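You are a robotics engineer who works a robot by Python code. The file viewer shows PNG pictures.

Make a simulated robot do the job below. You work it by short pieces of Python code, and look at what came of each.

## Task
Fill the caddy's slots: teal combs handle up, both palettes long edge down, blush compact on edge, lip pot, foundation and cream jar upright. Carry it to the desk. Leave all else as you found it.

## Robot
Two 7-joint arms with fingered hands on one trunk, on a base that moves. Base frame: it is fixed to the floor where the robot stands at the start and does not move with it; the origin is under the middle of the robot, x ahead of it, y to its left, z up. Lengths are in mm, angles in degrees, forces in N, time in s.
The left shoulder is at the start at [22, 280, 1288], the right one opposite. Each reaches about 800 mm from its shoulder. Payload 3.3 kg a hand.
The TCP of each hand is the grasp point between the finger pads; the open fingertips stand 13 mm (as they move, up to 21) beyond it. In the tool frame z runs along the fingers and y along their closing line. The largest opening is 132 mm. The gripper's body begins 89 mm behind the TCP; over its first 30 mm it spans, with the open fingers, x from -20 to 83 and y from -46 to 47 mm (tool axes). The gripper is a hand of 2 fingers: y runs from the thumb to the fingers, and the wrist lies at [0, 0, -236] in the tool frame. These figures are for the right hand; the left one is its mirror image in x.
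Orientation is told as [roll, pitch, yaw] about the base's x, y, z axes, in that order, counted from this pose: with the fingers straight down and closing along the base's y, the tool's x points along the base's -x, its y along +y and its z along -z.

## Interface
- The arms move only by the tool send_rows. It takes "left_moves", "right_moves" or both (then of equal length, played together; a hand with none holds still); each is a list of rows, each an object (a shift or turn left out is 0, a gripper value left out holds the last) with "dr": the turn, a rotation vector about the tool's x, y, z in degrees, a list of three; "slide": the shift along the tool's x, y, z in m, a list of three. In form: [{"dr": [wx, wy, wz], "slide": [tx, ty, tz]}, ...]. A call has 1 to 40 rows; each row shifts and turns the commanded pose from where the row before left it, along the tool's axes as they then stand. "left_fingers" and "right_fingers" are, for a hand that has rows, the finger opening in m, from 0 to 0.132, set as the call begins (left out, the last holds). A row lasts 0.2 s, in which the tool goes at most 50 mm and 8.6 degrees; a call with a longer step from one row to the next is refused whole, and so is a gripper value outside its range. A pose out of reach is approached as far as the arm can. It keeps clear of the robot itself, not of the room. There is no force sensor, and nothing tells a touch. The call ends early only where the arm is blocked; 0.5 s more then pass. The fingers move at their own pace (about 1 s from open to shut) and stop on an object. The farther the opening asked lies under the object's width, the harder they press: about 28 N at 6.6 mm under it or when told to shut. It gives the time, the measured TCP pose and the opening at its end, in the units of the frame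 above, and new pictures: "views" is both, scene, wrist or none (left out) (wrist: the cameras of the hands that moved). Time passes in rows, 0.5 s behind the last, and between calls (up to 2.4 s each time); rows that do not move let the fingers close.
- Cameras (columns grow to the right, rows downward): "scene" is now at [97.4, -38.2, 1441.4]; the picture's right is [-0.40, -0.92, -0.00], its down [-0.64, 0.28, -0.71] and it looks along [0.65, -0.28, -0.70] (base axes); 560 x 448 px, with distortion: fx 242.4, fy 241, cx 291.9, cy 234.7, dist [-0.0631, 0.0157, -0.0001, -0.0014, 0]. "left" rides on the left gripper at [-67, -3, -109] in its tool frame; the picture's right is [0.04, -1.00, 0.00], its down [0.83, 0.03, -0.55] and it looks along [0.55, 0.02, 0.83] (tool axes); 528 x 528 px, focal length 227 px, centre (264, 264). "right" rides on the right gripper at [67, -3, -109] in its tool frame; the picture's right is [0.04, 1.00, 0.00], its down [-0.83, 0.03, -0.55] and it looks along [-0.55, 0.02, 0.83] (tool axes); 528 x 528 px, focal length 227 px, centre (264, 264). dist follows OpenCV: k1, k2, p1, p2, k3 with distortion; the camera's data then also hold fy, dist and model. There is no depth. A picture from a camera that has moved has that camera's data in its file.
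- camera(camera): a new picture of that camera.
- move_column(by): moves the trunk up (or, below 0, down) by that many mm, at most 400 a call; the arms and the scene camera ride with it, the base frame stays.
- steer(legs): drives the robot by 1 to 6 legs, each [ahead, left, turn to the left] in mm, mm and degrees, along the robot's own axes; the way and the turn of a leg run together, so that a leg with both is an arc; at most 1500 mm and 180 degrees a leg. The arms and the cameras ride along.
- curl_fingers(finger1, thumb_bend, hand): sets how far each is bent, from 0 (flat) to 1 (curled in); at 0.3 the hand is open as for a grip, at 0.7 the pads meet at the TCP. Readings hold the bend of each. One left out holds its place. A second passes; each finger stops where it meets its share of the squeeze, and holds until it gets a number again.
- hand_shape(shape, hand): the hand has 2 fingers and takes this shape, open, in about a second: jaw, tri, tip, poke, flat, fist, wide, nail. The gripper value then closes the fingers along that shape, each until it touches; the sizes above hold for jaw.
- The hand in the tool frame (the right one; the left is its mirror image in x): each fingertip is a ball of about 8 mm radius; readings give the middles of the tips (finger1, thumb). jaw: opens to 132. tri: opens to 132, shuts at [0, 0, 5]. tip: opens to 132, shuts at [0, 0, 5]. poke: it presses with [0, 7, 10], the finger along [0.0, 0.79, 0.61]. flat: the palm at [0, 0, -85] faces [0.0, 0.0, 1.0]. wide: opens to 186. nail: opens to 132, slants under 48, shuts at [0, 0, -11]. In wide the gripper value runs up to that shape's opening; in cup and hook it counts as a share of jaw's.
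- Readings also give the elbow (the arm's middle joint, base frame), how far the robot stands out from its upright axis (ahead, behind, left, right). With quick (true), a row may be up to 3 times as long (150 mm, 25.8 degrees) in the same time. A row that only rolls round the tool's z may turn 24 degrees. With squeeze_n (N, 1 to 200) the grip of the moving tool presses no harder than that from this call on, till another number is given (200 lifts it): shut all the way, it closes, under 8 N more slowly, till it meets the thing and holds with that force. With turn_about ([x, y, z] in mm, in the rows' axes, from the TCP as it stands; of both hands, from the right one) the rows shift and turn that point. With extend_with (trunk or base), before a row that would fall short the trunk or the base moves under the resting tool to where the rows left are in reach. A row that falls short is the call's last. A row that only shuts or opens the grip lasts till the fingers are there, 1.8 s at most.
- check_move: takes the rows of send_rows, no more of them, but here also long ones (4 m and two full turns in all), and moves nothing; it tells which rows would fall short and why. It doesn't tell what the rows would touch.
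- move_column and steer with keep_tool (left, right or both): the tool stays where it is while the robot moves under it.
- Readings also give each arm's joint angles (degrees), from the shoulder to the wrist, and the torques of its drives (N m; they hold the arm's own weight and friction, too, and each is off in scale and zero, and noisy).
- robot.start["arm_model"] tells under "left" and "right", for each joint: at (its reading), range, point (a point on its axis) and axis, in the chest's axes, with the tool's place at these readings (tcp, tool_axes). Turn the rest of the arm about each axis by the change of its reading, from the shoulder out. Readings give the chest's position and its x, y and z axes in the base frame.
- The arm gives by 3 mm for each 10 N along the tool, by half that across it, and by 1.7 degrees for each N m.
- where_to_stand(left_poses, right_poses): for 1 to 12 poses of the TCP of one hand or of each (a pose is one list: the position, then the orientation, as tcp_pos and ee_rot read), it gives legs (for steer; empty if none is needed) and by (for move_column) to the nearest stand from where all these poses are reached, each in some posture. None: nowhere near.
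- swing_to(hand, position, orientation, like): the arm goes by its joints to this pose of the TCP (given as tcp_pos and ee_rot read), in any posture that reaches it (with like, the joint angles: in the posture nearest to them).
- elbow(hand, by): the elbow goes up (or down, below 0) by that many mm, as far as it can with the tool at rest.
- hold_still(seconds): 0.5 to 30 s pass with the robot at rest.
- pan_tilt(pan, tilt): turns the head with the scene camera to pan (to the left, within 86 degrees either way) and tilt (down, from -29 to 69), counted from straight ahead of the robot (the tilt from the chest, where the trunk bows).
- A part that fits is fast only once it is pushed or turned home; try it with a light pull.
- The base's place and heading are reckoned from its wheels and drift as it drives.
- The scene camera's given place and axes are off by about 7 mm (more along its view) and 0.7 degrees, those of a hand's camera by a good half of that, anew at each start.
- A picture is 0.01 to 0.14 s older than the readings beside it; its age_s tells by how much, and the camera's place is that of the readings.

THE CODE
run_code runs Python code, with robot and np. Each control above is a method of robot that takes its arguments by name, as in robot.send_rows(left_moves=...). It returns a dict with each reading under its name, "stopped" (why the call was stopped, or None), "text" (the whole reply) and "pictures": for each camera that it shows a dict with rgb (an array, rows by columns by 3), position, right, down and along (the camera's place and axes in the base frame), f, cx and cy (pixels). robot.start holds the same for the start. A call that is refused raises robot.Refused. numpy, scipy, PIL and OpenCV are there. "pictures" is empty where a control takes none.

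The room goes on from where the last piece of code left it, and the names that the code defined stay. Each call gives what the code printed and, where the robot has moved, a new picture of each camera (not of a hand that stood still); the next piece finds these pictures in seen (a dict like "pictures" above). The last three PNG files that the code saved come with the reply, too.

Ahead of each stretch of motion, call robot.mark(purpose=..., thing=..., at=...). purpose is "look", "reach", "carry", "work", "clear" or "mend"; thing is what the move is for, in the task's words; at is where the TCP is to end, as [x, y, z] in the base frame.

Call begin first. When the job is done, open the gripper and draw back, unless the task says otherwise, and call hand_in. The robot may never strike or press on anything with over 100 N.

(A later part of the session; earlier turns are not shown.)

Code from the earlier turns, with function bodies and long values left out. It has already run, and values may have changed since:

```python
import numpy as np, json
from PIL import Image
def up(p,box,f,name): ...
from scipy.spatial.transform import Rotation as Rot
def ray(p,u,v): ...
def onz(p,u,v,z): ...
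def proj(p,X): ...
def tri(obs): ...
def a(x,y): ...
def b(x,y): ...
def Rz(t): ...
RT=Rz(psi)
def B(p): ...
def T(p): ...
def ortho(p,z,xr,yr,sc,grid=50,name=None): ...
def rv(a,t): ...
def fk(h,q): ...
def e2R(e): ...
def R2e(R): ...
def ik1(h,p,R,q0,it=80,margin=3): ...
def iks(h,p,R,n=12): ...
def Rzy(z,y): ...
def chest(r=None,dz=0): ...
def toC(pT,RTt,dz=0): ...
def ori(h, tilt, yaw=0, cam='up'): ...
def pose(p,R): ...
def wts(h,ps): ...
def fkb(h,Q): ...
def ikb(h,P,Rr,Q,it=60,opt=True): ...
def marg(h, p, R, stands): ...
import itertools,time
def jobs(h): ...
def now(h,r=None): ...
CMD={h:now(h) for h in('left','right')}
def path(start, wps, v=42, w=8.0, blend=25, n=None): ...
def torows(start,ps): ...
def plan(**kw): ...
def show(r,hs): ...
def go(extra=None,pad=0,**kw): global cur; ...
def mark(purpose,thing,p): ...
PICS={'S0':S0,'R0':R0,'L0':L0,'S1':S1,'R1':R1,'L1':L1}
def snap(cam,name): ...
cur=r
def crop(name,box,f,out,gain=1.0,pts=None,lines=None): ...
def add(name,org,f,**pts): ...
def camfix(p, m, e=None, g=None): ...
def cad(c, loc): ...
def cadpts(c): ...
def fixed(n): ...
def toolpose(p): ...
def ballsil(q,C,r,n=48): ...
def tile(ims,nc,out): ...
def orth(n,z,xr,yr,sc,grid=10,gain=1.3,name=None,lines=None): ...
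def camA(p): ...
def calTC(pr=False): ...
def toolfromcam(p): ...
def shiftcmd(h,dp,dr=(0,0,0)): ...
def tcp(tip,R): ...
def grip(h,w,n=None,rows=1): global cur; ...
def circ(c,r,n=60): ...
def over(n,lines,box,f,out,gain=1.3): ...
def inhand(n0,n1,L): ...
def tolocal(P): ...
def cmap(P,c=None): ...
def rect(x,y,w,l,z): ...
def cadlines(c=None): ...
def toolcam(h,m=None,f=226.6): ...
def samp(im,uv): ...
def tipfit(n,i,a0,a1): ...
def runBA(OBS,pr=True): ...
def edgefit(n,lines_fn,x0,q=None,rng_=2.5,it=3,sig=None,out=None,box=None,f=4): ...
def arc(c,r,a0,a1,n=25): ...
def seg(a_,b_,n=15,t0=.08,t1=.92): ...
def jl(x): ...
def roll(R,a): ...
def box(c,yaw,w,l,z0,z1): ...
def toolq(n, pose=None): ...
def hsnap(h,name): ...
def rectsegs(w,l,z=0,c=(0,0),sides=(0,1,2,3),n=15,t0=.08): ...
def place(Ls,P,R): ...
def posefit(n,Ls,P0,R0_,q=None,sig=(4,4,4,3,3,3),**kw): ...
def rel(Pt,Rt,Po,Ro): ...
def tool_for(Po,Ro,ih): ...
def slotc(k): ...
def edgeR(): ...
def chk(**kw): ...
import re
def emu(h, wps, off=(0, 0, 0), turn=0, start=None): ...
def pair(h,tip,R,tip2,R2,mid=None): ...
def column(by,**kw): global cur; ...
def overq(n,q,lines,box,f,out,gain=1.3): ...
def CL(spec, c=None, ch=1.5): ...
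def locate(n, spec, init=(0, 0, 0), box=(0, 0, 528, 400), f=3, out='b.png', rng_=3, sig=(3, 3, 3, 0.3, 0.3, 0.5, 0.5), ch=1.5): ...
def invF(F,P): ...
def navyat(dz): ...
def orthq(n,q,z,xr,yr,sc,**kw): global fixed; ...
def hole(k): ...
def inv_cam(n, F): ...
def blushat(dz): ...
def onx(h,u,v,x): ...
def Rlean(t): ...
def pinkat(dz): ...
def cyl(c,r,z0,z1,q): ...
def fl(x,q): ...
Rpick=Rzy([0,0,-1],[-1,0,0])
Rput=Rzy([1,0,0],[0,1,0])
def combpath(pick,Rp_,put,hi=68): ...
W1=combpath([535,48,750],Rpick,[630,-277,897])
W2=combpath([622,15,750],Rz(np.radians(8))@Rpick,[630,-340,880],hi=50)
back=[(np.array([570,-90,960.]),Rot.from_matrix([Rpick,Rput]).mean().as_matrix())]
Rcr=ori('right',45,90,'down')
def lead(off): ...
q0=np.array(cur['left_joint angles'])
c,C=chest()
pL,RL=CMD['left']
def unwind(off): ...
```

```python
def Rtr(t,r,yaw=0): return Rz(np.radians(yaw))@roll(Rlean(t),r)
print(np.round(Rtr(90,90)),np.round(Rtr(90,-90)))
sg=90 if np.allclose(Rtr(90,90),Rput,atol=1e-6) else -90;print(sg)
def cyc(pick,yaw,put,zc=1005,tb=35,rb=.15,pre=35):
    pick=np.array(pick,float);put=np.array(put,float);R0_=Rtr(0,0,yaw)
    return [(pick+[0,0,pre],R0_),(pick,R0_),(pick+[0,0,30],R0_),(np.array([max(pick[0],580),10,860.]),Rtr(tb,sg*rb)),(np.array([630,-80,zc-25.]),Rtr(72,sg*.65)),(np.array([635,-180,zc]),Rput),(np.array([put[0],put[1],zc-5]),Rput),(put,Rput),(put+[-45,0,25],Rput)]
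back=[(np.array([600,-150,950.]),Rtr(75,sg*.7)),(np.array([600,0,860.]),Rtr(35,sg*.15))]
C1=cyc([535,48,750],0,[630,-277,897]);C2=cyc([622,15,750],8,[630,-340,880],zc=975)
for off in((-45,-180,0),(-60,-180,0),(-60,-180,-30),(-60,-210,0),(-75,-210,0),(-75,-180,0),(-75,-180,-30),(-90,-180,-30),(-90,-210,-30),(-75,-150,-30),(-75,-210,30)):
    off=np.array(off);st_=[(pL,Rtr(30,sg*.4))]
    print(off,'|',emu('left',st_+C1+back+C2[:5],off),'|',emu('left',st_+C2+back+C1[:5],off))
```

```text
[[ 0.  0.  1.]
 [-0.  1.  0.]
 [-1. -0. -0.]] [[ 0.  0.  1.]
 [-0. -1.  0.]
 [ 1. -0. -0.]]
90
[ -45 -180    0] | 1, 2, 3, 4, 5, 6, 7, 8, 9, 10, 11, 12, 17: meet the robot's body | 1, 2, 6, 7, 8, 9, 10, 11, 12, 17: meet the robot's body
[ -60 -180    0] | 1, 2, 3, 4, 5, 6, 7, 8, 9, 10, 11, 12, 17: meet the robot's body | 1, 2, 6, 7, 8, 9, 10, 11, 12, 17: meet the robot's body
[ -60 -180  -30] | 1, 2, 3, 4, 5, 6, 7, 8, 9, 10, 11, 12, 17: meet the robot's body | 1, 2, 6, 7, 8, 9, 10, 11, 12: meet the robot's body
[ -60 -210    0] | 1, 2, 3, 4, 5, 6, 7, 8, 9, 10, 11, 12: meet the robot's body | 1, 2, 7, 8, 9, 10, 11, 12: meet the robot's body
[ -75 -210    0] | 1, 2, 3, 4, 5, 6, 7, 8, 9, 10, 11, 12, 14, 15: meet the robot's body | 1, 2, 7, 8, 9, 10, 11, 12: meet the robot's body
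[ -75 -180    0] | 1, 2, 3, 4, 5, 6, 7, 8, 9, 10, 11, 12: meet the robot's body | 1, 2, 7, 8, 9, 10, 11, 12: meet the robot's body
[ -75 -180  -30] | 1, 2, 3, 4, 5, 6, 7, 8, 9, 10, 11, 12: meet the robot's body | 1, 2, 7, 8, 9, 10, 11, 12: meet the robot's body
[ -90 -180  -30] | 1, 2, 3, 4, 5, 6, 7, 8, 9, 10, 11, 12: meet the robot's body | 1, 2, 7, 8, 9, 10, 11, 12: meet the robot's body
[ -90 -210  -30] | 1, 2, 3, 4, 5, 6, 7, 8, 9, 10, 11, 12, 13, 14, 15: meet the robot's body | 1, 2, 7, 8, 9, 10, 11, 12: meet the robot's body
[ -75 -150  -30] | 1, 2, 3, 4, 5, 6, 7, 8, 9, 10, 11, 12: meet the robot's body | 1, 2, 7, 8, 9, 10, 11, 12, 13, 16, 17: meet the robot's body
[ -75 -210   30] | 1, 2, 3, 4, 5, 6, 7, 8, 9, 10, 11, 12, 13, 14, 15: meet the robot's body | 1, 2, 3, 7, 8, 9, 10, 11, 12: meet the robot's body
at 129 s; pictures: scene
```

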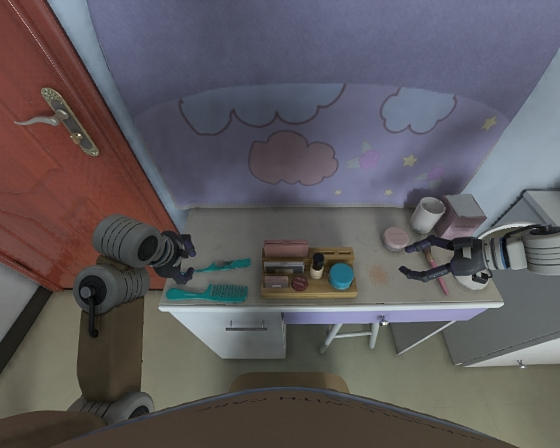

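```python
for off in((-25,-180,0),(-25,-210,30),(-45,-180,0),(-45,-210,0),(-45,-210,30),(-60,-210,0),(-75,-210,0),(-60,-180,-30)):
    off=np.array(off)
    print(off,'|',emu('left',unwind(off)+C1+back+C2[:5],off),'|',emu('left',unwind(off)+C2+back+C1[:5],off),'|',emu('left',lead(off)+C1+back+C2[:3],off))
off=np.array((-45,-210,0));c=T(cur['chest position'])*[1,1,0]
print(robot.check_move(left_moves=torows(CMD['left'],[(w[0]-off,w[1]) for w in unwind(off)+C1]))['text'])
```

```text
[ -25 -180    0] | 9, 10, 11, 12, 13, 14, 15, 20: meet the robot's body | 9, 10, 11, 12, 13, 14, 15, 20: meet the robot's body | 7, 8, 9, 10, 11, 12, 13:(1 is at the shoulder)
[ -25 -210   30] | 9, 10, 11, 12, 13, 14, 15, 20: meet the robot's body | 9, 10, 11, 12, 13, 14, 15, 20: meet the robot's body | 7, 8, 9, 10, 11, 12, 13:(1 is at the shoulder)
[ -45 -180    0] | 9, 10, 11, 12, 13, 14, 15, 20: meet the robot's body | 9, 11, 12, 13, 15, 20: meet the robot's body | 7, 8, 9, 10, 11, 12, 13:(1 is at the shoulder)
[ -45 -210    0] | 9, 10, 11, 12, 13, 14, 15, 20: meet the robot's body | 9, 10, 11, 12, 13, 14, 15, 20: meet the robot's body | 7, 8, 9, 10, 11, 12, 13:(1 is at the shoulder)
[ -45 -210   30] | 9, 10, 11, 12, 13, 14, 15, 20: meet the robot's body | 9, 10, 11, 12, 13, 14, 15, 20: meet the robot's body | 7, 8, 9, 10, 11, 12, 13:(1 is at the shoulder)
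[ -60 -210    0] | 9, 10, 11, 12, 13, 14, 15, 20: meet the robot's body | 9, 10, 11, 12, 13, 14, 15, 20: meet the robot's body | 8, 9, 10, 11, 12, 13:(1 is at the shoulder)
[ -75 -210    0] | 9, 10, 11, 12, 13, 14, 15, 20: meet the robot's body | 9, 11, 20: meet the robot's body | 8, 9, 10, 11, 12, 13, 15, 16:(1 is at the shoulder)
[ -60 -180  -30] | 9, 10, 11: meet the robot's body | 9, 11, 12, 13, 20: meet the robot's body | 8, 9, 10, 11, 12, 13:(1 is at the shoulder)
left hand would fall short: row 9, 10, 11, 12, 13 (row 9: the arm would meet the robot's body; short by 116.0 mm and 42.0 degrees; another posture of the arm reaches the last pose; with extend_with the robot looks for a place from which the rows are in reach)
left fingertips at the last pose, as now bent (base frame): [[574.0, -275.0, 921.0], [559.0, -313.0, 921.0]]
at 129 s; pictures: scene
```

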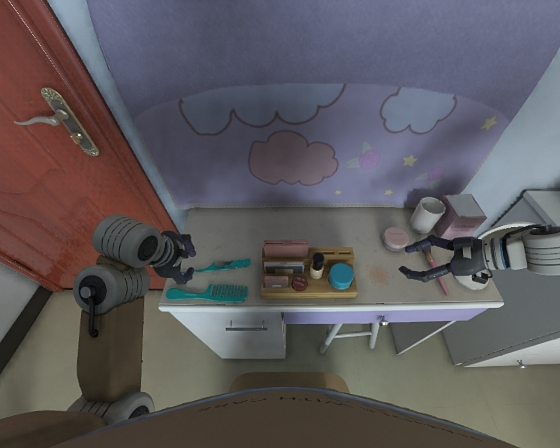

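```python
def emu(h,wps,off=(0,0,0),turn=0,start=None):
    c=T(cur['chest position'])*[1,1,0];G=Rz(np.radians(-turn))
    ps=[(G@(np.array(w[0],float)-off-c)+c,G@w[1]) for w in wps]
    t=robot.check_move(**{h+'_moves':torows(CMD[h],ps)})['text'].split('\n')[0]
    if 'every' in t: return 'ok'
    m=re.search(r'row ([\d, ]+) \(row \d+: (.*?); short by ([\d.]+) mm and ([\d.]+)',t)
    return (m.group(1).replace(' ','')+':'+m.group(2).replace('the arm would meet ','').replace(' at its end (1 is at the shoulder)','')+' %s/%s'%(m.group(3),m.group(4))) if m else t
def cyc(pick,yaw,put,zc=1000,pre=35,th=0):
    pick=np.array(pick,float);put=np.array(put,float);R0_=ori('left',-th,90+yaw,'up');Rq=ori('left',90-th,0,'up')
    return [(pick+[0,0,pre],R0_),(pick,R0_),(pick+[0,0,60],R0_),(np.array([610,-20,900.]),ori('left',25,25,'up')),(np.array([650,-160,zc-10]),ori('left',50,-20,'up')),(np.array([650,put[1],zc]),ori('left',70,-20,'up')),(np.array([put[0],put[1],put[2]+62]),Rq),(put,Rq)]
t0=time.time()
for th in(0,15):
  C1=cyc([535,48,750],0,[630,-277,897],th=th);C2=cyc([622,15,750],8,[630,-340,880],zc=975,th=th)
  print('th',th)
  for off in((0,-110,0),(-45,-110,0),(-45,-150,0),(-75,-110,0),(-75,-150,0),(-75,-150,-40),(-75,-150,40),(-60,-210,0),(-75,-210,-40),(-110,-150,-60)):
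    off=np.array(off)
    print(off,'|',emu('left',lead(off)+C1,off),'|',emu('left',lead(off)+C2,off))
print(time.time()-t0)
```

```text
th 0
[   0 -110    0] | ok | 9,10:the robot's body 7.0/5.0
[ -45 -110    0] | ok | 9,10:the robot's body 4.0/3.0
[ -45 -150    0] | ok | 10:the robot's body 21.0/0.0
[ -75 -110    0] | ok | 9,10:the robot's body 5.0/4.0
[ -75 -150    0] | ok | 10:the robot's body 21.0/0.0
[ -75 -150  -40] | ok | ok
[ -75 -150   40] | ok | 3,4,5,10:joint 3 4.0/2.0
[ -60 -210    0] | 9,10:joint 3, 7 39.0/24.0 | ok
[ -75 -210  -40] | 9,10:joint 3, 7 30.0/18.0 | 4:joint 3 6.0/0.0
[-110 -150  -60] | ok | 3,4,5:joint 3 7.0/9.0
th 15
[   0 -110    0] | ok | 10:the robot's body 41.0/0.0
[ -45 -110    0] | ok | 10:the robot's body 9.0/0.0
[ -45 -150    0] | ok | ok
[ -75 -110    0] | ok | ok
[ -75 -150    0] | ok | ok
[ -75 -150  -40] | ok | ok
[ -75 -150   40] | ok | 4:joint 3 31.0/0.0
[ -60 -210    0] | ok | ok
[ -75 -210  -40] | ok | ok
[-110 -150  -60] | ok | 3,4,5:joint 3 5.0/5.0
36.392723083496094
at 129 s; pictures: scene
```

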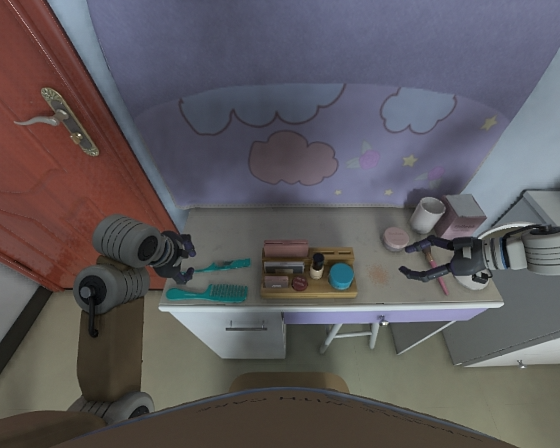

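```python
C1=cyc([535,48,750],0,[630,-277,897],th=0);C2=cyc([622,15,750],8,[630,-340,880],zc=975,th=0)
bk=[(np.array([585,-277,915.]),ori('left',88,0,'up')),(np.array([570,-180,930.]),ori('left',55,-10,'up')),(np.array([610,-20,860.]),ori('left',25,40,'up'))]
for off in((-70,-165,-35),(-60,-165,-35),(-70,-175,-20),(-70,-175,0)):
    off=np.array(off);o1=off*[0,1,1];o0=off*[0,0,1]
    a_=[(pL+o1,RL),(pL+o0,RL)]
    print(off,'back then right',emu('left',a_+C1+bk+C2,off),'| diagonal',emu('left',[(pL+o0,RL)]+C1+bk+C2,off))
    for t in(35,45):
        print('   tilt',t,emu('left',[(np.array([570,45,835.])+off,Rlean(t)),(np.array([570,45,835.])+o0,Rlean(t))]+C1+bk+C2,off))
print('pick here',emu('left',[(np.array([540,48,790.]),Rlean(8))]+C1[1:2]+[(np.array([535,48,775.]),Rpick),(np.array([560,40,830.]),ori('left',15,60,'up')),C1[3]]))
```

```text
[ -70 -165  -35] back then right 3,5,6,7,8,9,10,11,12,13,14,17,18,19:joint 6, 7 5.0/2.0 | diagonal 1,2,3,4,5,6,7,11,12,13,16,17,18:the robot's body 113.0/0.0
   tilt 35 2,3,4,5,6,7,8,12,13,14,17,18,19:the robot's body 107.0/0.0
   tilt 45 12,13,14,17,18,19:joint 7 18.0/6.0
[ -60 -165  -35] back then right 3,5,6,7,8,9,10,11,12,13,14,17,18,19:joint 6, 7 13.0/6.0 | diagonal 1,2,3,4,5,6,7,11,12,13,16,17,18:the robot's body 115.0/0.0
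   tilt 35 2,3,4,5,6,7,8,12,13,14,17,18,19:the robot's body 108.0/0.0
   tilt 45 12,13,14,17,18,19:joint 7 17.0/6.0
[ -70 -175  -20] back then right 5,6,7,8,9:joint 6, 7 15.0/0.0 | diagonal 1,2,3,4,5,6,7,11,12,13,16,17,18:the robot's body 125.0/0.0
   tilt 35 2,3,4,5,6,7,8,12:the robot's body 117.0/0.0
   tilt 45 12:the arm can't take that pose from this posture 14.0/5.0
[ -70 -175    0] back then right 6,7,8,9,15:joint 6, 7 114.0/58.0 | diagonal 1,2,3,4,5,6,7,8,9,10:the robot's body 125.0/0.0
   tilt 35 2,3,4,5,6,7,9,10,11,12,15:the robot's body 117.0/0.0
   tilt 45 9,10,11:joint 3, 7 31.0/19.0
pick here 4,5:joint 6, 7 37.0/20.0
at 129 s; pictures: scene
```

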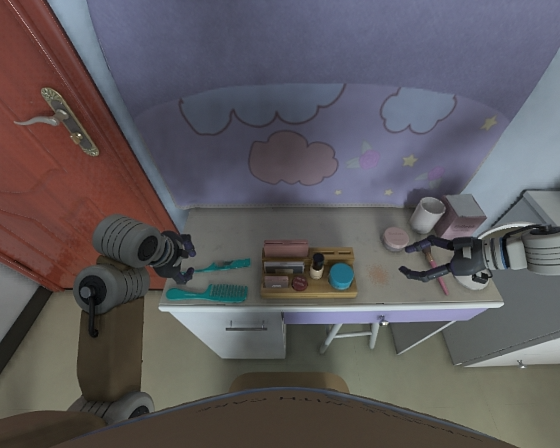

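```python
mark('reach','wide teal comb',[535,48,750])
cur=robot.hand_shape(shape='nail',hand='left');show(cur,['left']);print(cur['left_fingertips'])
wl=[([575,45,838],Rlean(47))]
chk(left=wl)
go(left=wl,extra=dict(left_fingers=0.026),pad=1)
hsnap('left','L46');hsnap('right','R46');snap('scene','S46')
crop('L46',(100,170,440,380),4,'a.png',1.5);crop('S46',(90,190,260,320),7,'b.png',1.4)
```

```text
t 129.8 stopped None chest [ 186.  -192.4 1217.1]
left p [579.7  44.3 854.8] err [-0.3 -0.7 -0.2] rot err [0.2 0.1 0.5] w 131.3 q [   6.   -6.   -0.  123.  -22. -105. -159.] elbow [254.  63. 931.]
[[0.1, 73.5, 5.1], [-0.1, -73.7, 4.9]]
4 rows: ok
t 132.8 stopped None chest [ 186.4 -192.7 1205.4]
left p [571.6  45.5 839.2] err [-3.4  0.5  1.2] rot err [0.2 2.5 0.6] w 25.8 q [ 30.  43. -54. 130. -63. -80. -53.] elbow [ 328.  274. 1015.]
L46 tool [573.7  44.6 837.9] err [-1.3 -0.4 -0.1] [0.2 2.3 0.5] tips [[0.2, 21.3, -11.3], [-0.6, -20.7, -10.3]]
R46 tool [ 566.  -466.5  884.6] err [ 1.  -1.5 -0.4] [0.2 0.  0.5] tips [[-0.1, 30.0, 4.8], [0.8, -30.5, 5.2]]
at 133 s; pictures: scene, left, a.png, b.png
```

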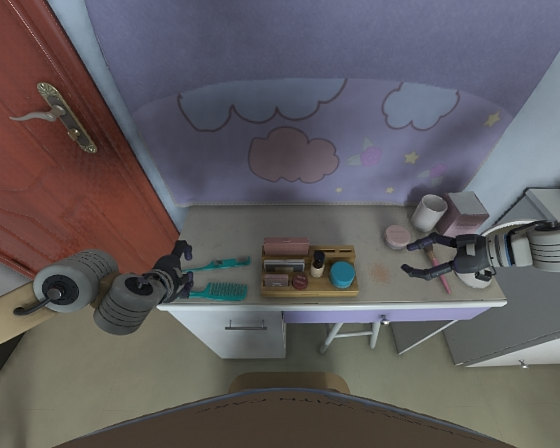

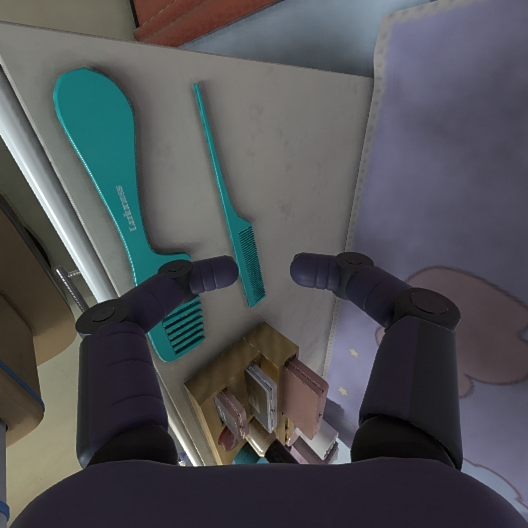

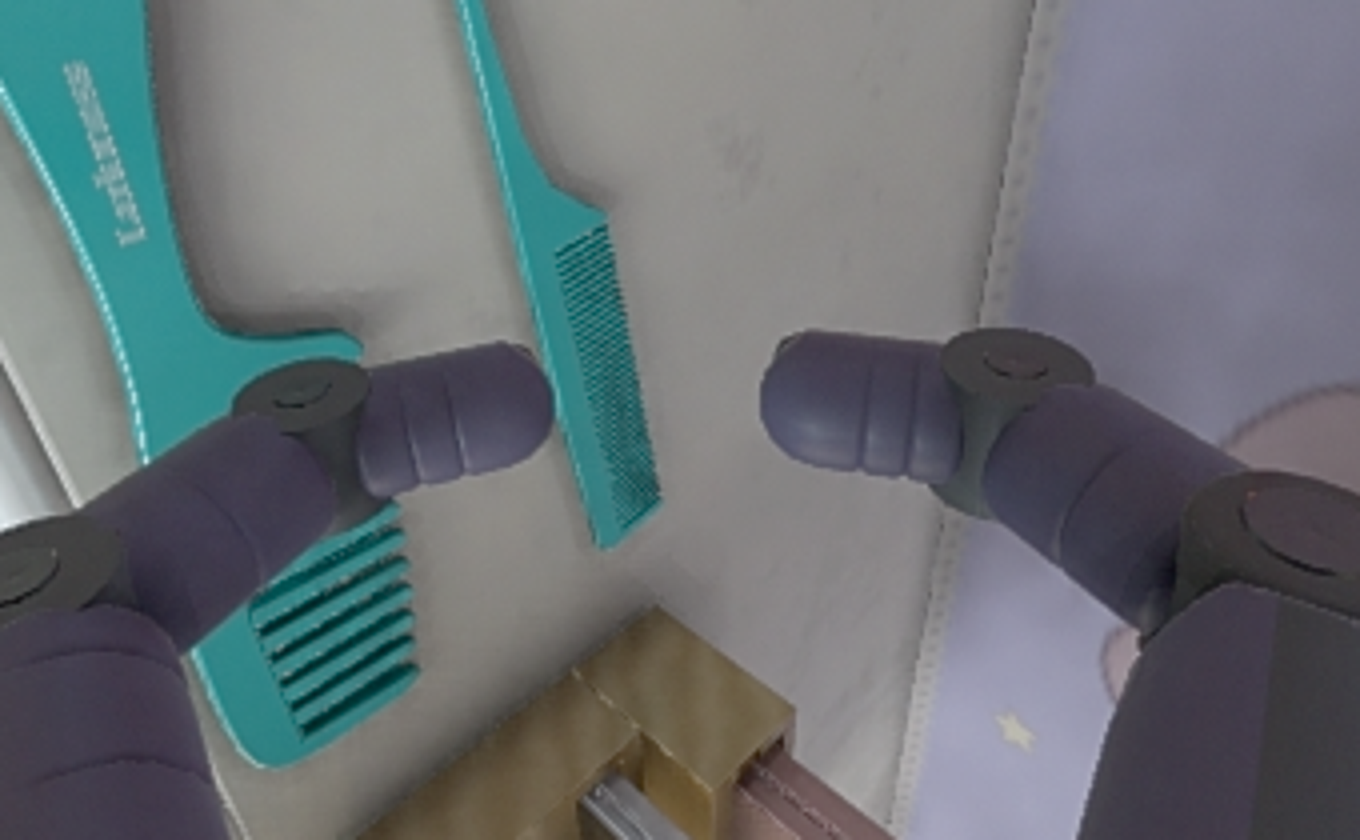

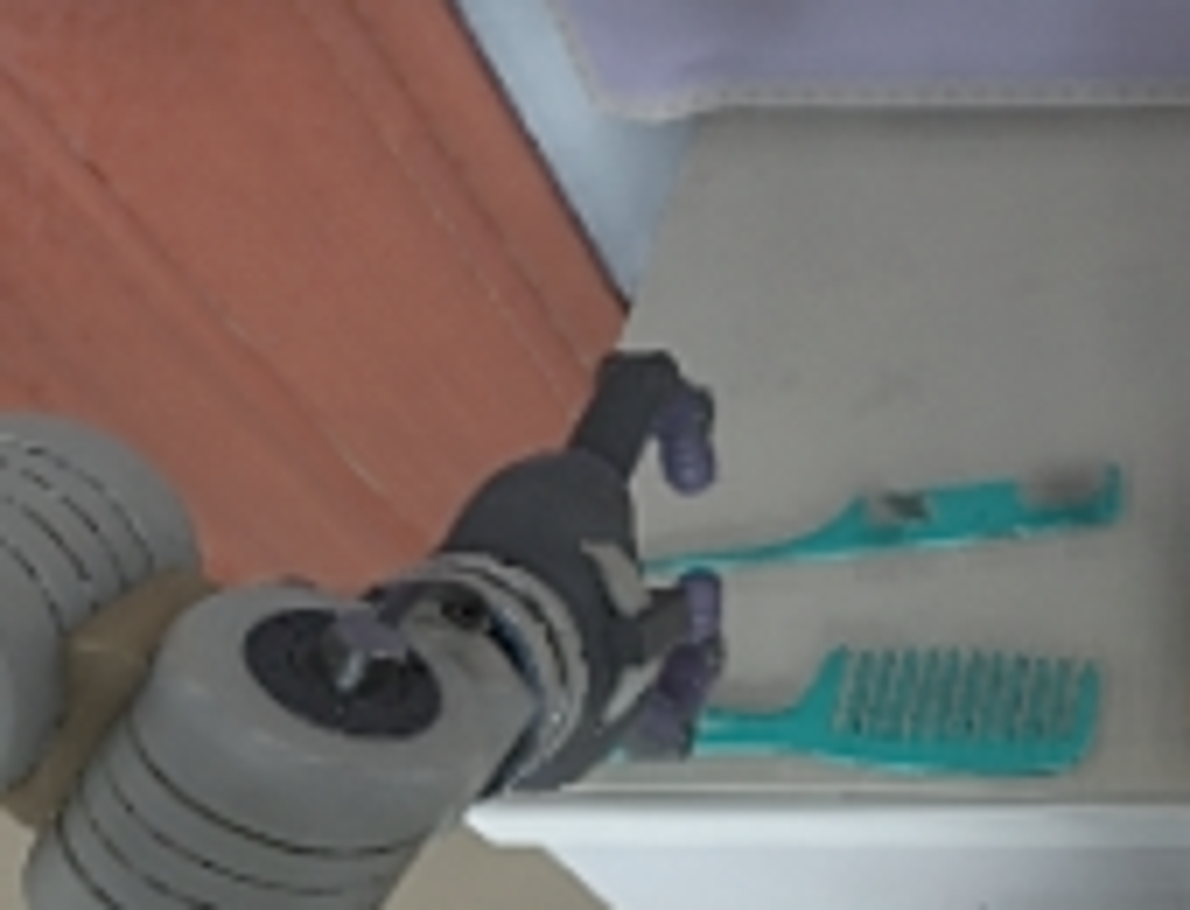

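```python
pL,RL=CMD['left']
C1=cyc([535,48,755],0,[630,-277,897],th=0);C2=cyc([622,15,755],8,[630,-340,880],zc=975,th=0)
def bk(y,z): return [(np.array([600,y,z+10.]),ori('left',87,0,'up')),(np.array([580,y+20,z+35.]),ori('left',65,-12,'up')),(np.array([590,-150,940.]),ori('left',50,-15,'up')),(np.array([610,-20,860.]),ori('left',25,30,'up'))]
Rcl=ori('left',45,-90,'down')
for off in((-70,-170,-13),(-70,-155,-25),(-60,-160,-25),(-80,-160,-25),(-70,-170,-30),(-70,-170,0),(-50,-150,-40),(-85,-175,-20)):
    off=np.array(off)
    print(off,'wide first:',emu('left',[(pL,RL)]+C1+bk(-277,897)+C2+bk(-340,880)[:3]+[(np.array([588,-120,900.]),Rtr(20,0)),(np.array([588,-140,780.]),Rcl)],off))
```

```text
[ -70 -170  -13] wide first: ok
[ -70 -155  -25] wide first: 12,13,14,17,18,19,24,25,26:joint 5, 7 60.0/9.0
[ -60 -160  -25] wide first: 12,13,14,17,18,19,24,25,26:joint 5, 7 65.0/9.0
[ -80 -160  -25] wide first: 12,13,14,17,18,19,24,25,26:joint 5, 7 57.0/8.0
[ -70 -170  -30] wide first: 12,13,14,17,18,19,24,25,26:joint 5, 7 66.0/10.0
[ -70 -170    0] wide first: 15:joint 3 12.0/0.0
[ -50 -150  -40] wide first: 12,13,14,17,18,19,20,24,25,26:joint 7 89.0/13.0
[ -85 -175  -20] wide first: 14,15,16:joint 3 8.0/6.0
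at 133 s; pictures: scene
```

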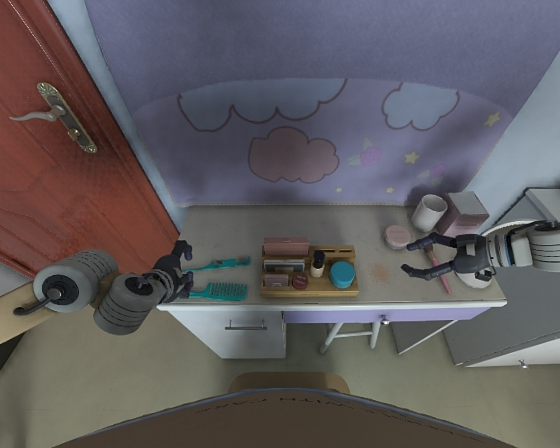

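```python
cur=robot.steer(legs=[[-64,-171,0]],keep_tool='both');show(cur,['left','right']);print(cur['robot x, y, heading'])
hsnap('left','L47');hsnap('right','R47');snap('scene','S47')
overq('L47',toolq('L47'),cadlines(),(150,290,360,480),5,'a.png',1.4)
overq('R47',toolq('R47'),cadlines(),(200,110,420,300),5,'b.png',1.4)
```

```text
t 137.3 stopped None chest [ 121.6 -361.1 1211.5]
left p [574.6  44.3 837.6] err [-0.4 -0.7 -0.4] rot err [-0.   2.4  0.3] w 25.8 q [ 62.  74. -96. 113. -13. -39. -80.] elbow [ 235.  190. 1153.]
right p [ 565.8 -470.   885.9] err [ 0.8 -5.   0.9] rot err [0.  0.1 0.3] w 44.1 q [  88.   42. -117.  105.  -14.   -5.   -8.] elbow [ 367. -823. 1184.]
[-24.7, -377.8, -21.9]
L47 tool [574.3  43.2 837.4] err [-0.7 -1.8 -0.6] [0.1 2.5 0.3] tips [[0.2, 21.3, -11.3], [-0.6, -20.7, -10.3]]
R47 tool [ 564.5 -466.1  885.1] err [-0.5 -1.1  0.1] [ 0.1 -0.   0.2] tips [[-0.1, 30.0, 4.8], [0.8, -30.5, 5.2]]
at 137 s; pictures: scene, a.png, b.png
```

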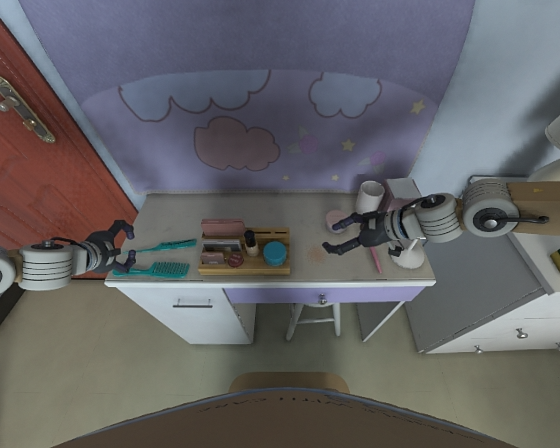

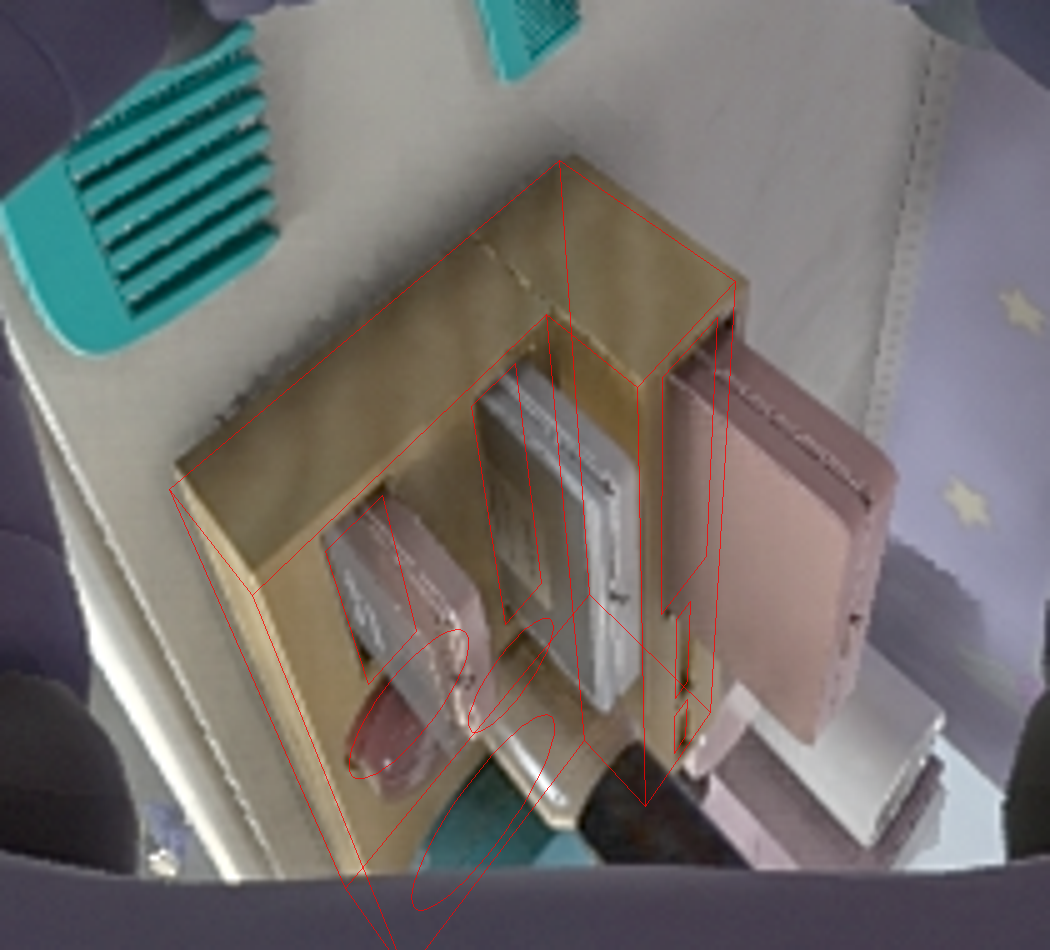

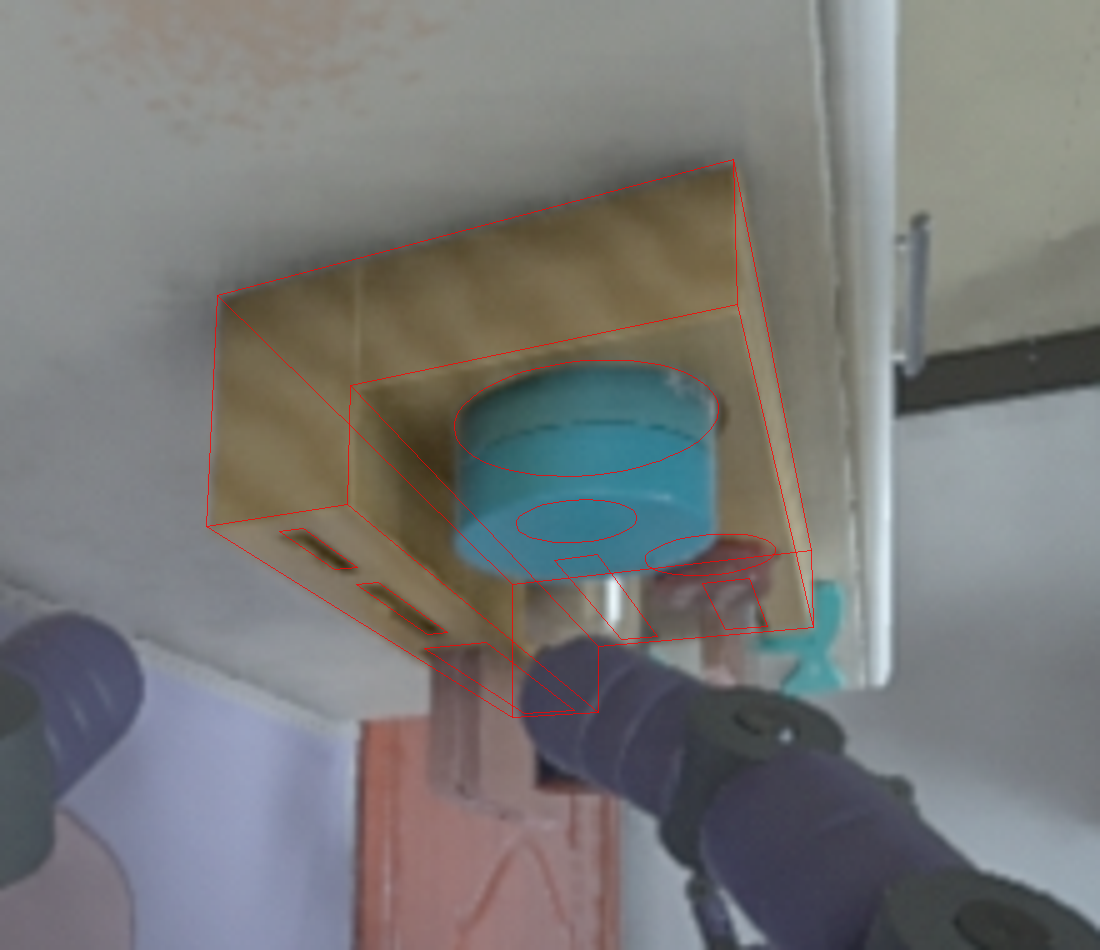

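```python
import inspect
print(list(PICS.keys())[-12:])
hsnap('left','L50');hsnap('right','R50');snap('scene','S50')
Image.fromarray(PICS['L50']['rgb']).resize((1056,1056),Image.BICUBIC).save('a.png')
Image.fromarray(PICS['R50']['rgb']).resize((1056,1056),Image.BICUBIC).save('b.png')
Image.fromarray(PICS['S50']['rgb']).resize((1120,896),Image.BICUBIC).save('c.png')
show(cur,['left','right'])
print(CMD)
```

```text
['S42', 'R43', 'L43', 'R44', 'R45', 'S45', 'L46', 'R46', 'S46', 'L47', 'R47', 'S47']
L50 tool [574.3  43.2 837.4] err [-0.7 -1.8 -0.6] [0.1 2.5 0.3] tips [[0.2, 21.3, -11.3], [-0.6, -20.7, -10.3]]
R50 tool [ 564.5 -466.1  885.1] err [-0.5 -1.1  0.1] [ 0.1 -0.   0.2] tips [[-0.1, 30.0, 4.8], [0.8, -30.5, 5.2]]
t 137.3 stopped None chest [ 121.6 -361.1 1211.5]
left p [574.6  44.3 837.6] err [-0.4 -0.7 -0.4] rot err [-0.   2.4  0.3] w 25.8 q [ 62.  74. -96. 113. -13. -39. -80.] elbow [ 235.  190. 1153.]
right p [ 565.8 -470.   885.9] err [ 0.8 -5.   0.9] rot err [0.  0.1 0.3] w 44.1 q [  88.   42. -117.  105.  -14.   -5.   -8.] elbow [ 367. -823. 1184.]
{'left': (array([575.,  45., 838.]), array([[ 0. , -0.7,  0.7],
       [-1. ,  0. ,  0. ],
       [-0. , -0.7, -0.7]])), 'right': (array([ 565., -465.,  885.]), array([[-0.3, -0.9,  0.3],
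       [-0.6,  0.5,  0.7],
       [-0.7, -0. , -0.7]]))}
at 137 s; pictures: a.png, b.png, c.png
```

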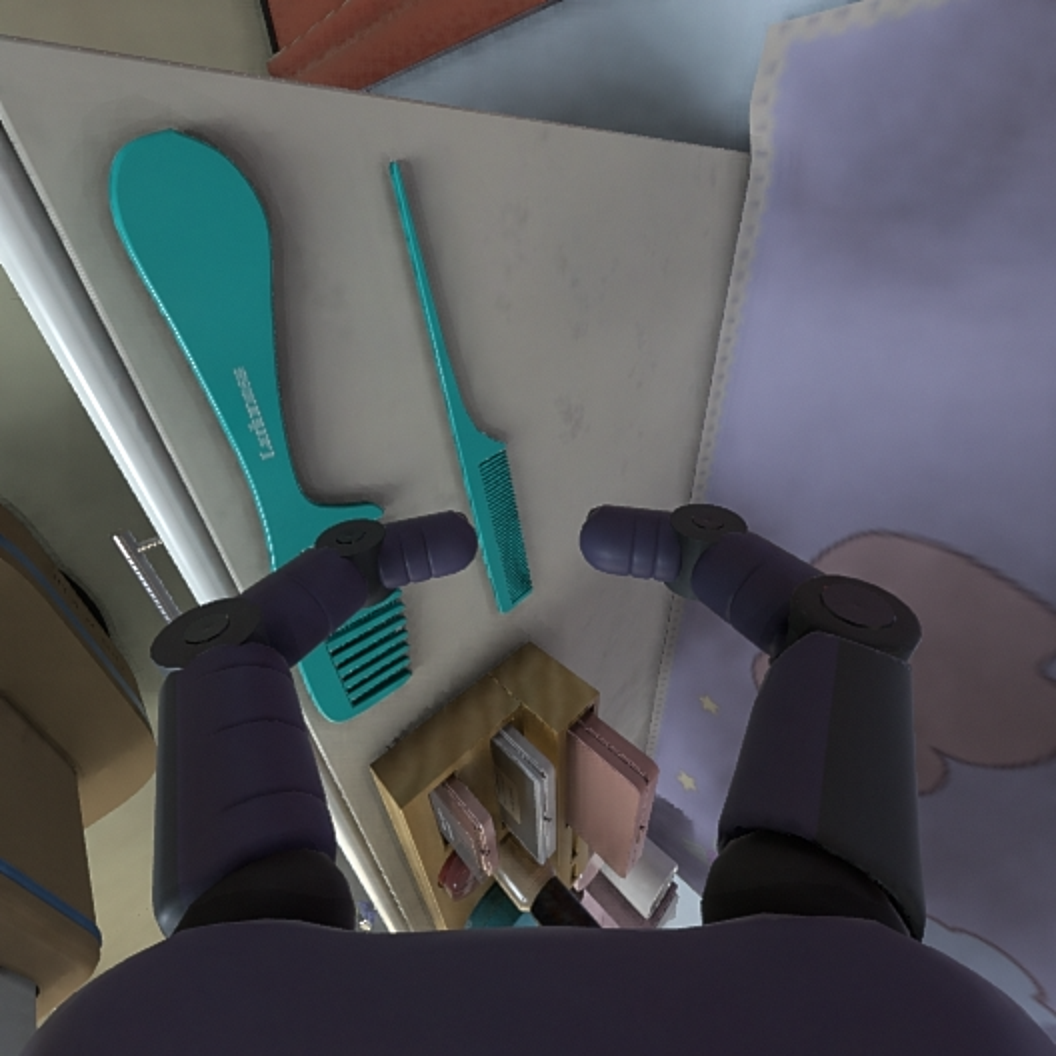

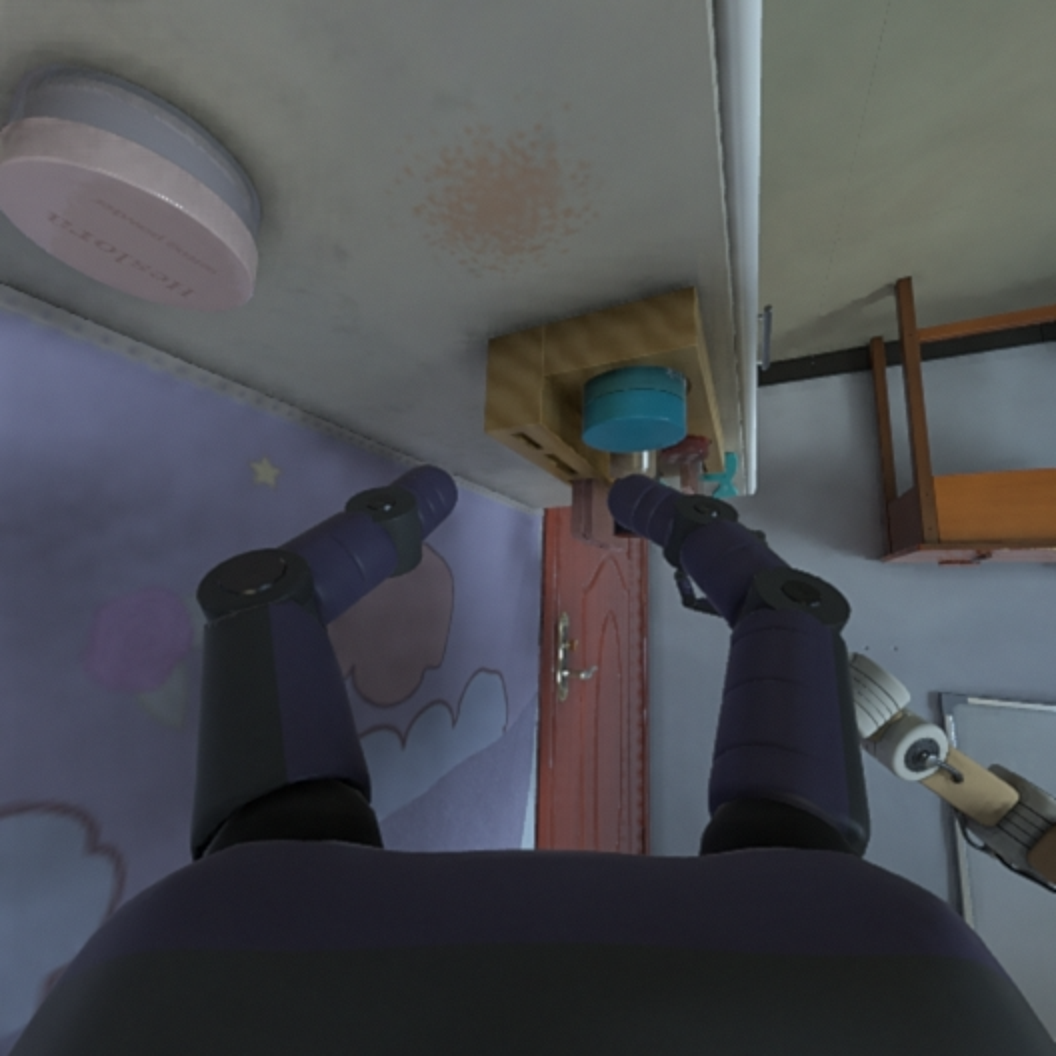

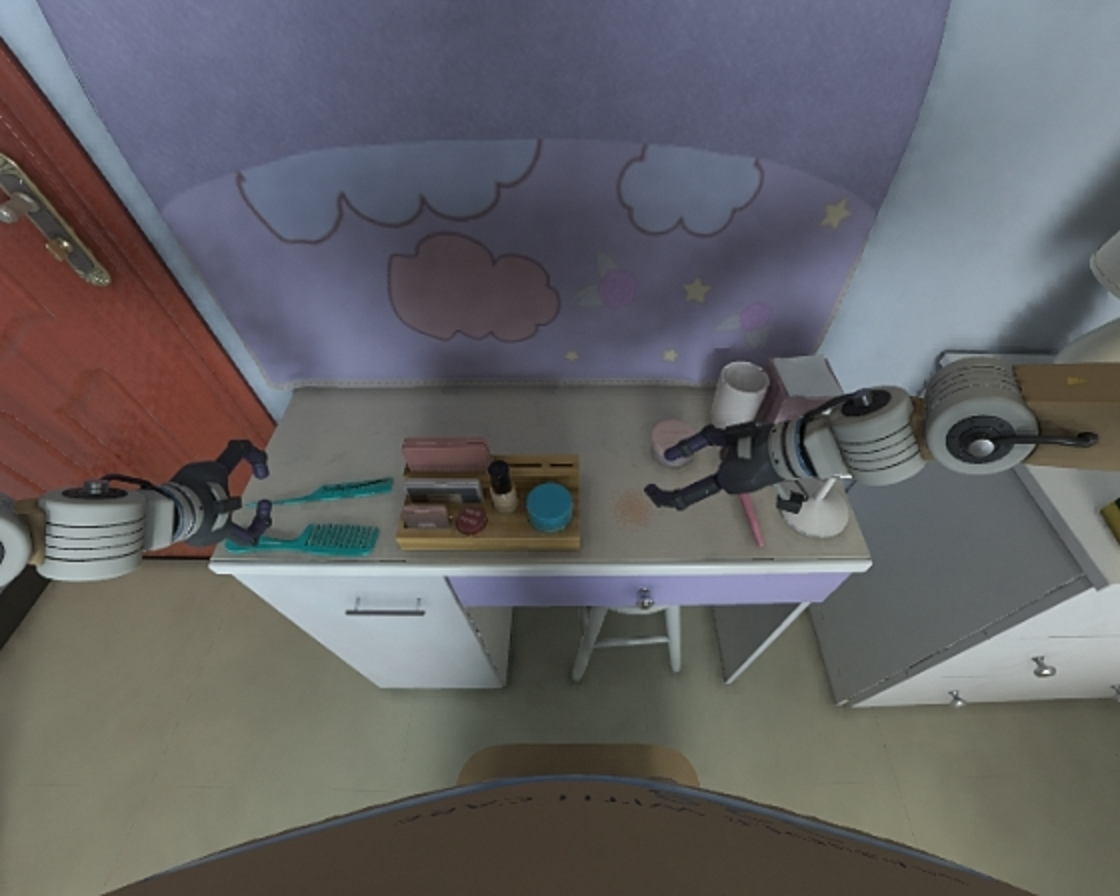

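```python
print(robot.check_move(left_moves=[{}])['text'][:600])
q=fixed('L50')
orthq('L50',q,759.5,(495,665),(-130,150),4,name='a.png')
overq('L50',q,cadlines(),(160,300,380,480),5,'b.png')
```

```text
every row is in reach
left fingertips at the last pose, as now bent (base frame): [[529.0, -160.0, 831.0], [557.0, -171.0, 861.0]]
at 137 s; pictures: scene, a.png, b.png
```

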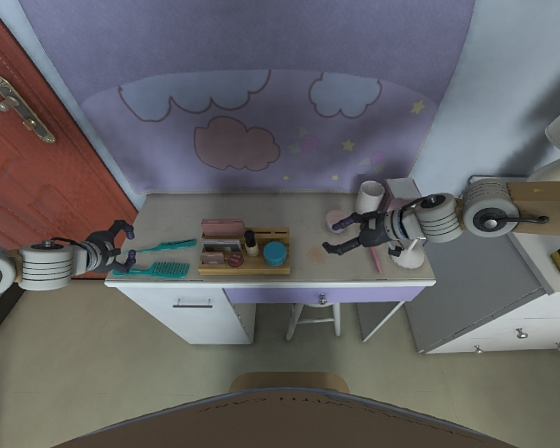

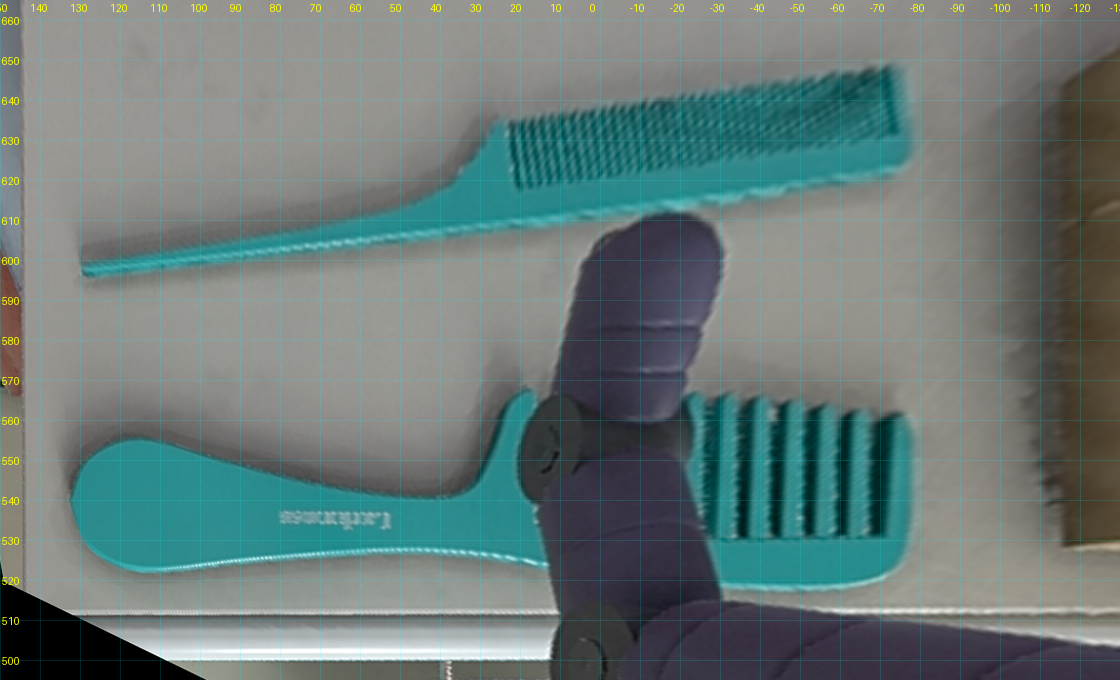

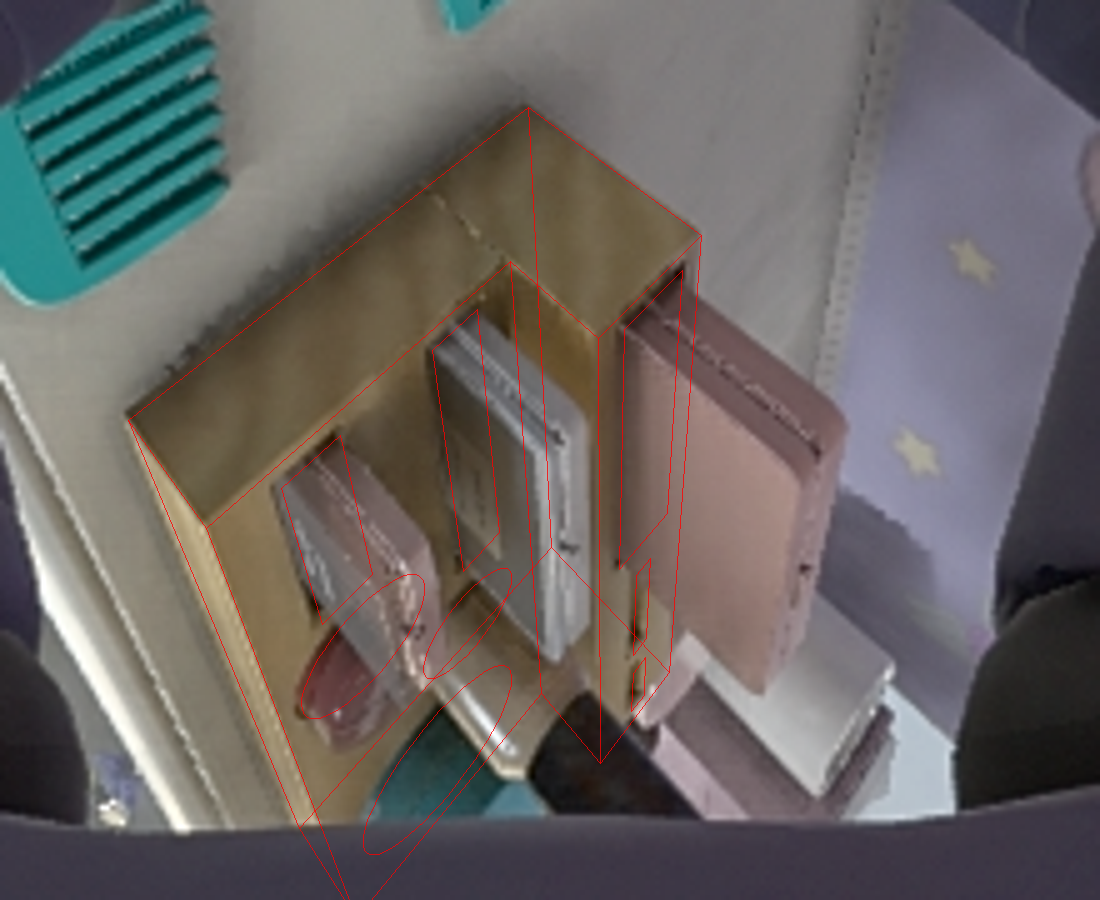

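```python
def tipsof(h,rows):
    t=robot.check_move(**{h+'_moves':rows})['text']
    m=re.search(r'fingertips at the last pose.*?: (\[\[.*?\]\])',t)
    return (np.array([T(x) for x in eval(m.group(1))]) if m else None),t
for h in ('left','right'):
    a,_=tipsof(h,[{}])
    for ax in range(3):
        s=[0,0,0];s[ax]=-1.0
        b,t=tipsof(h,[{'slide':s}])
        if b is None: print(t);continue
        print(h,ax,np.round(-(b-a).mean(0)/1000,4).tolist(),np.round(CMD[h][1][:,ax],4).tolist())
    print(a, a.mean(0))
```

```text
left 0 [0.0052, -1.0, -0.003] [0.0, -1.0, -0.0]
left 1 [-0.7124, -0.0021, -0.703] [-0.682, 0.0, -0.7314]
left 2 [0.7024, 0.0057, -0.7115] [0.7314, 0.0, -0.682]
[[550.9  44.1 831. ]
 [581.   44.  861. ]] [566.  44. 846.]
right 0 [-0.3107, -0.5911, -0.745] [-0.3141, -0.5908, -0.7431]
right 1 [-0.8855, 0.4644, -0.0] [-0.8829, 0.4695, -0.0]
right 2 [0.3465, 0.6588, -0.668] [0.3489, 0.6562, -0.6691]
[[ 540.8 -450.8  882. ]
 [ 594.8 -479.   882. ]] [ 567.8 -464.9  882. ]
at 137 s; pictures: scene
```

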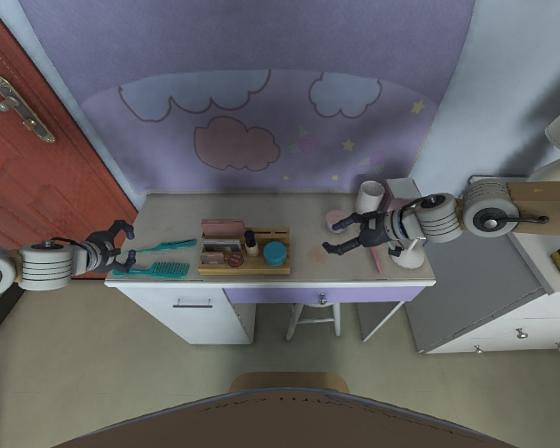

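```python
from scipy.optimize import least_squares
def synccmd(h,N=10,apply=True):
    rng=np.random.default_rng(1);D=[]
    for k in range(N):
        s=rng.normal(size=3)*0.4;dr=rng.normal(size=3);dr*=rng.uniform(60,170)/np.linalg.norm(dr)
        a,t=tipsof(h,[{'slide':[float(x) for x in s],'dr':[float(x) for x in dr]}])
        if a is not None: D.append((s*1000,Rot.from_rotvec(dr,degrees=True).as_matrix(),a))
    p0,R0_=CMD[h]
    def res(x):
        p=p0+x[:3];R=Rot.from_rotvec(x[3:6],degrees=True).as_matrix()@R0_;t=x[6:].reshape(2,3)
        return np.concatenate([((p+R@s)+(R@G@t.T).T-a).ravel() for s,G,a in D])
    r=least_squares(res,np.r_[np.zeros(6),0,20,0,0,-20,0]);x=r.x
    print(h,'shift',x[:3].round(2),'turn',np.round(x[3:6],2).tolist(),'tips',x[6:].round(1),'rms',np.sqrt(np.mean(r.fun**2)).round(2))
    if apply: shiftcmd(h,x[:3],x[3:6])
np.set_printoptions(precision=2,suppress=True)
synccmd('left');synccmd('right')
print(CMD['left'][0],CMD['right'][0])
Rp=ori('left',0,90-1.5,'up');print(Rp)
chk(left=[((534.5,46,790),Rp)])
print(emu('left',cyc((534.5,46,757.5),-1.5,(630,-277,897))))
```

```text
left shift [-0.99 -0.7   0.34] turn [0.17, 2.35, 0.33] tips [  0.   21.1 -11.    0.1 -21.1 -10.8] rms 0.24
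right shift [ 0.45 -2.71  0.75] turn [0.11, -0.03, 0.31] tips [  0.1  30.1   4.9   0.  -31.1   5.1] rms 0.23
[574.01  44.3  838.34] [ 565.45 -467.71  885.75]
[[-0.03 -1.    0.  ]
 [-1.    0.03  0.  ]
 [ 0.    0.   -1.  ]]
7 rows: ok
ok
at 137 s; pictures: scene
```

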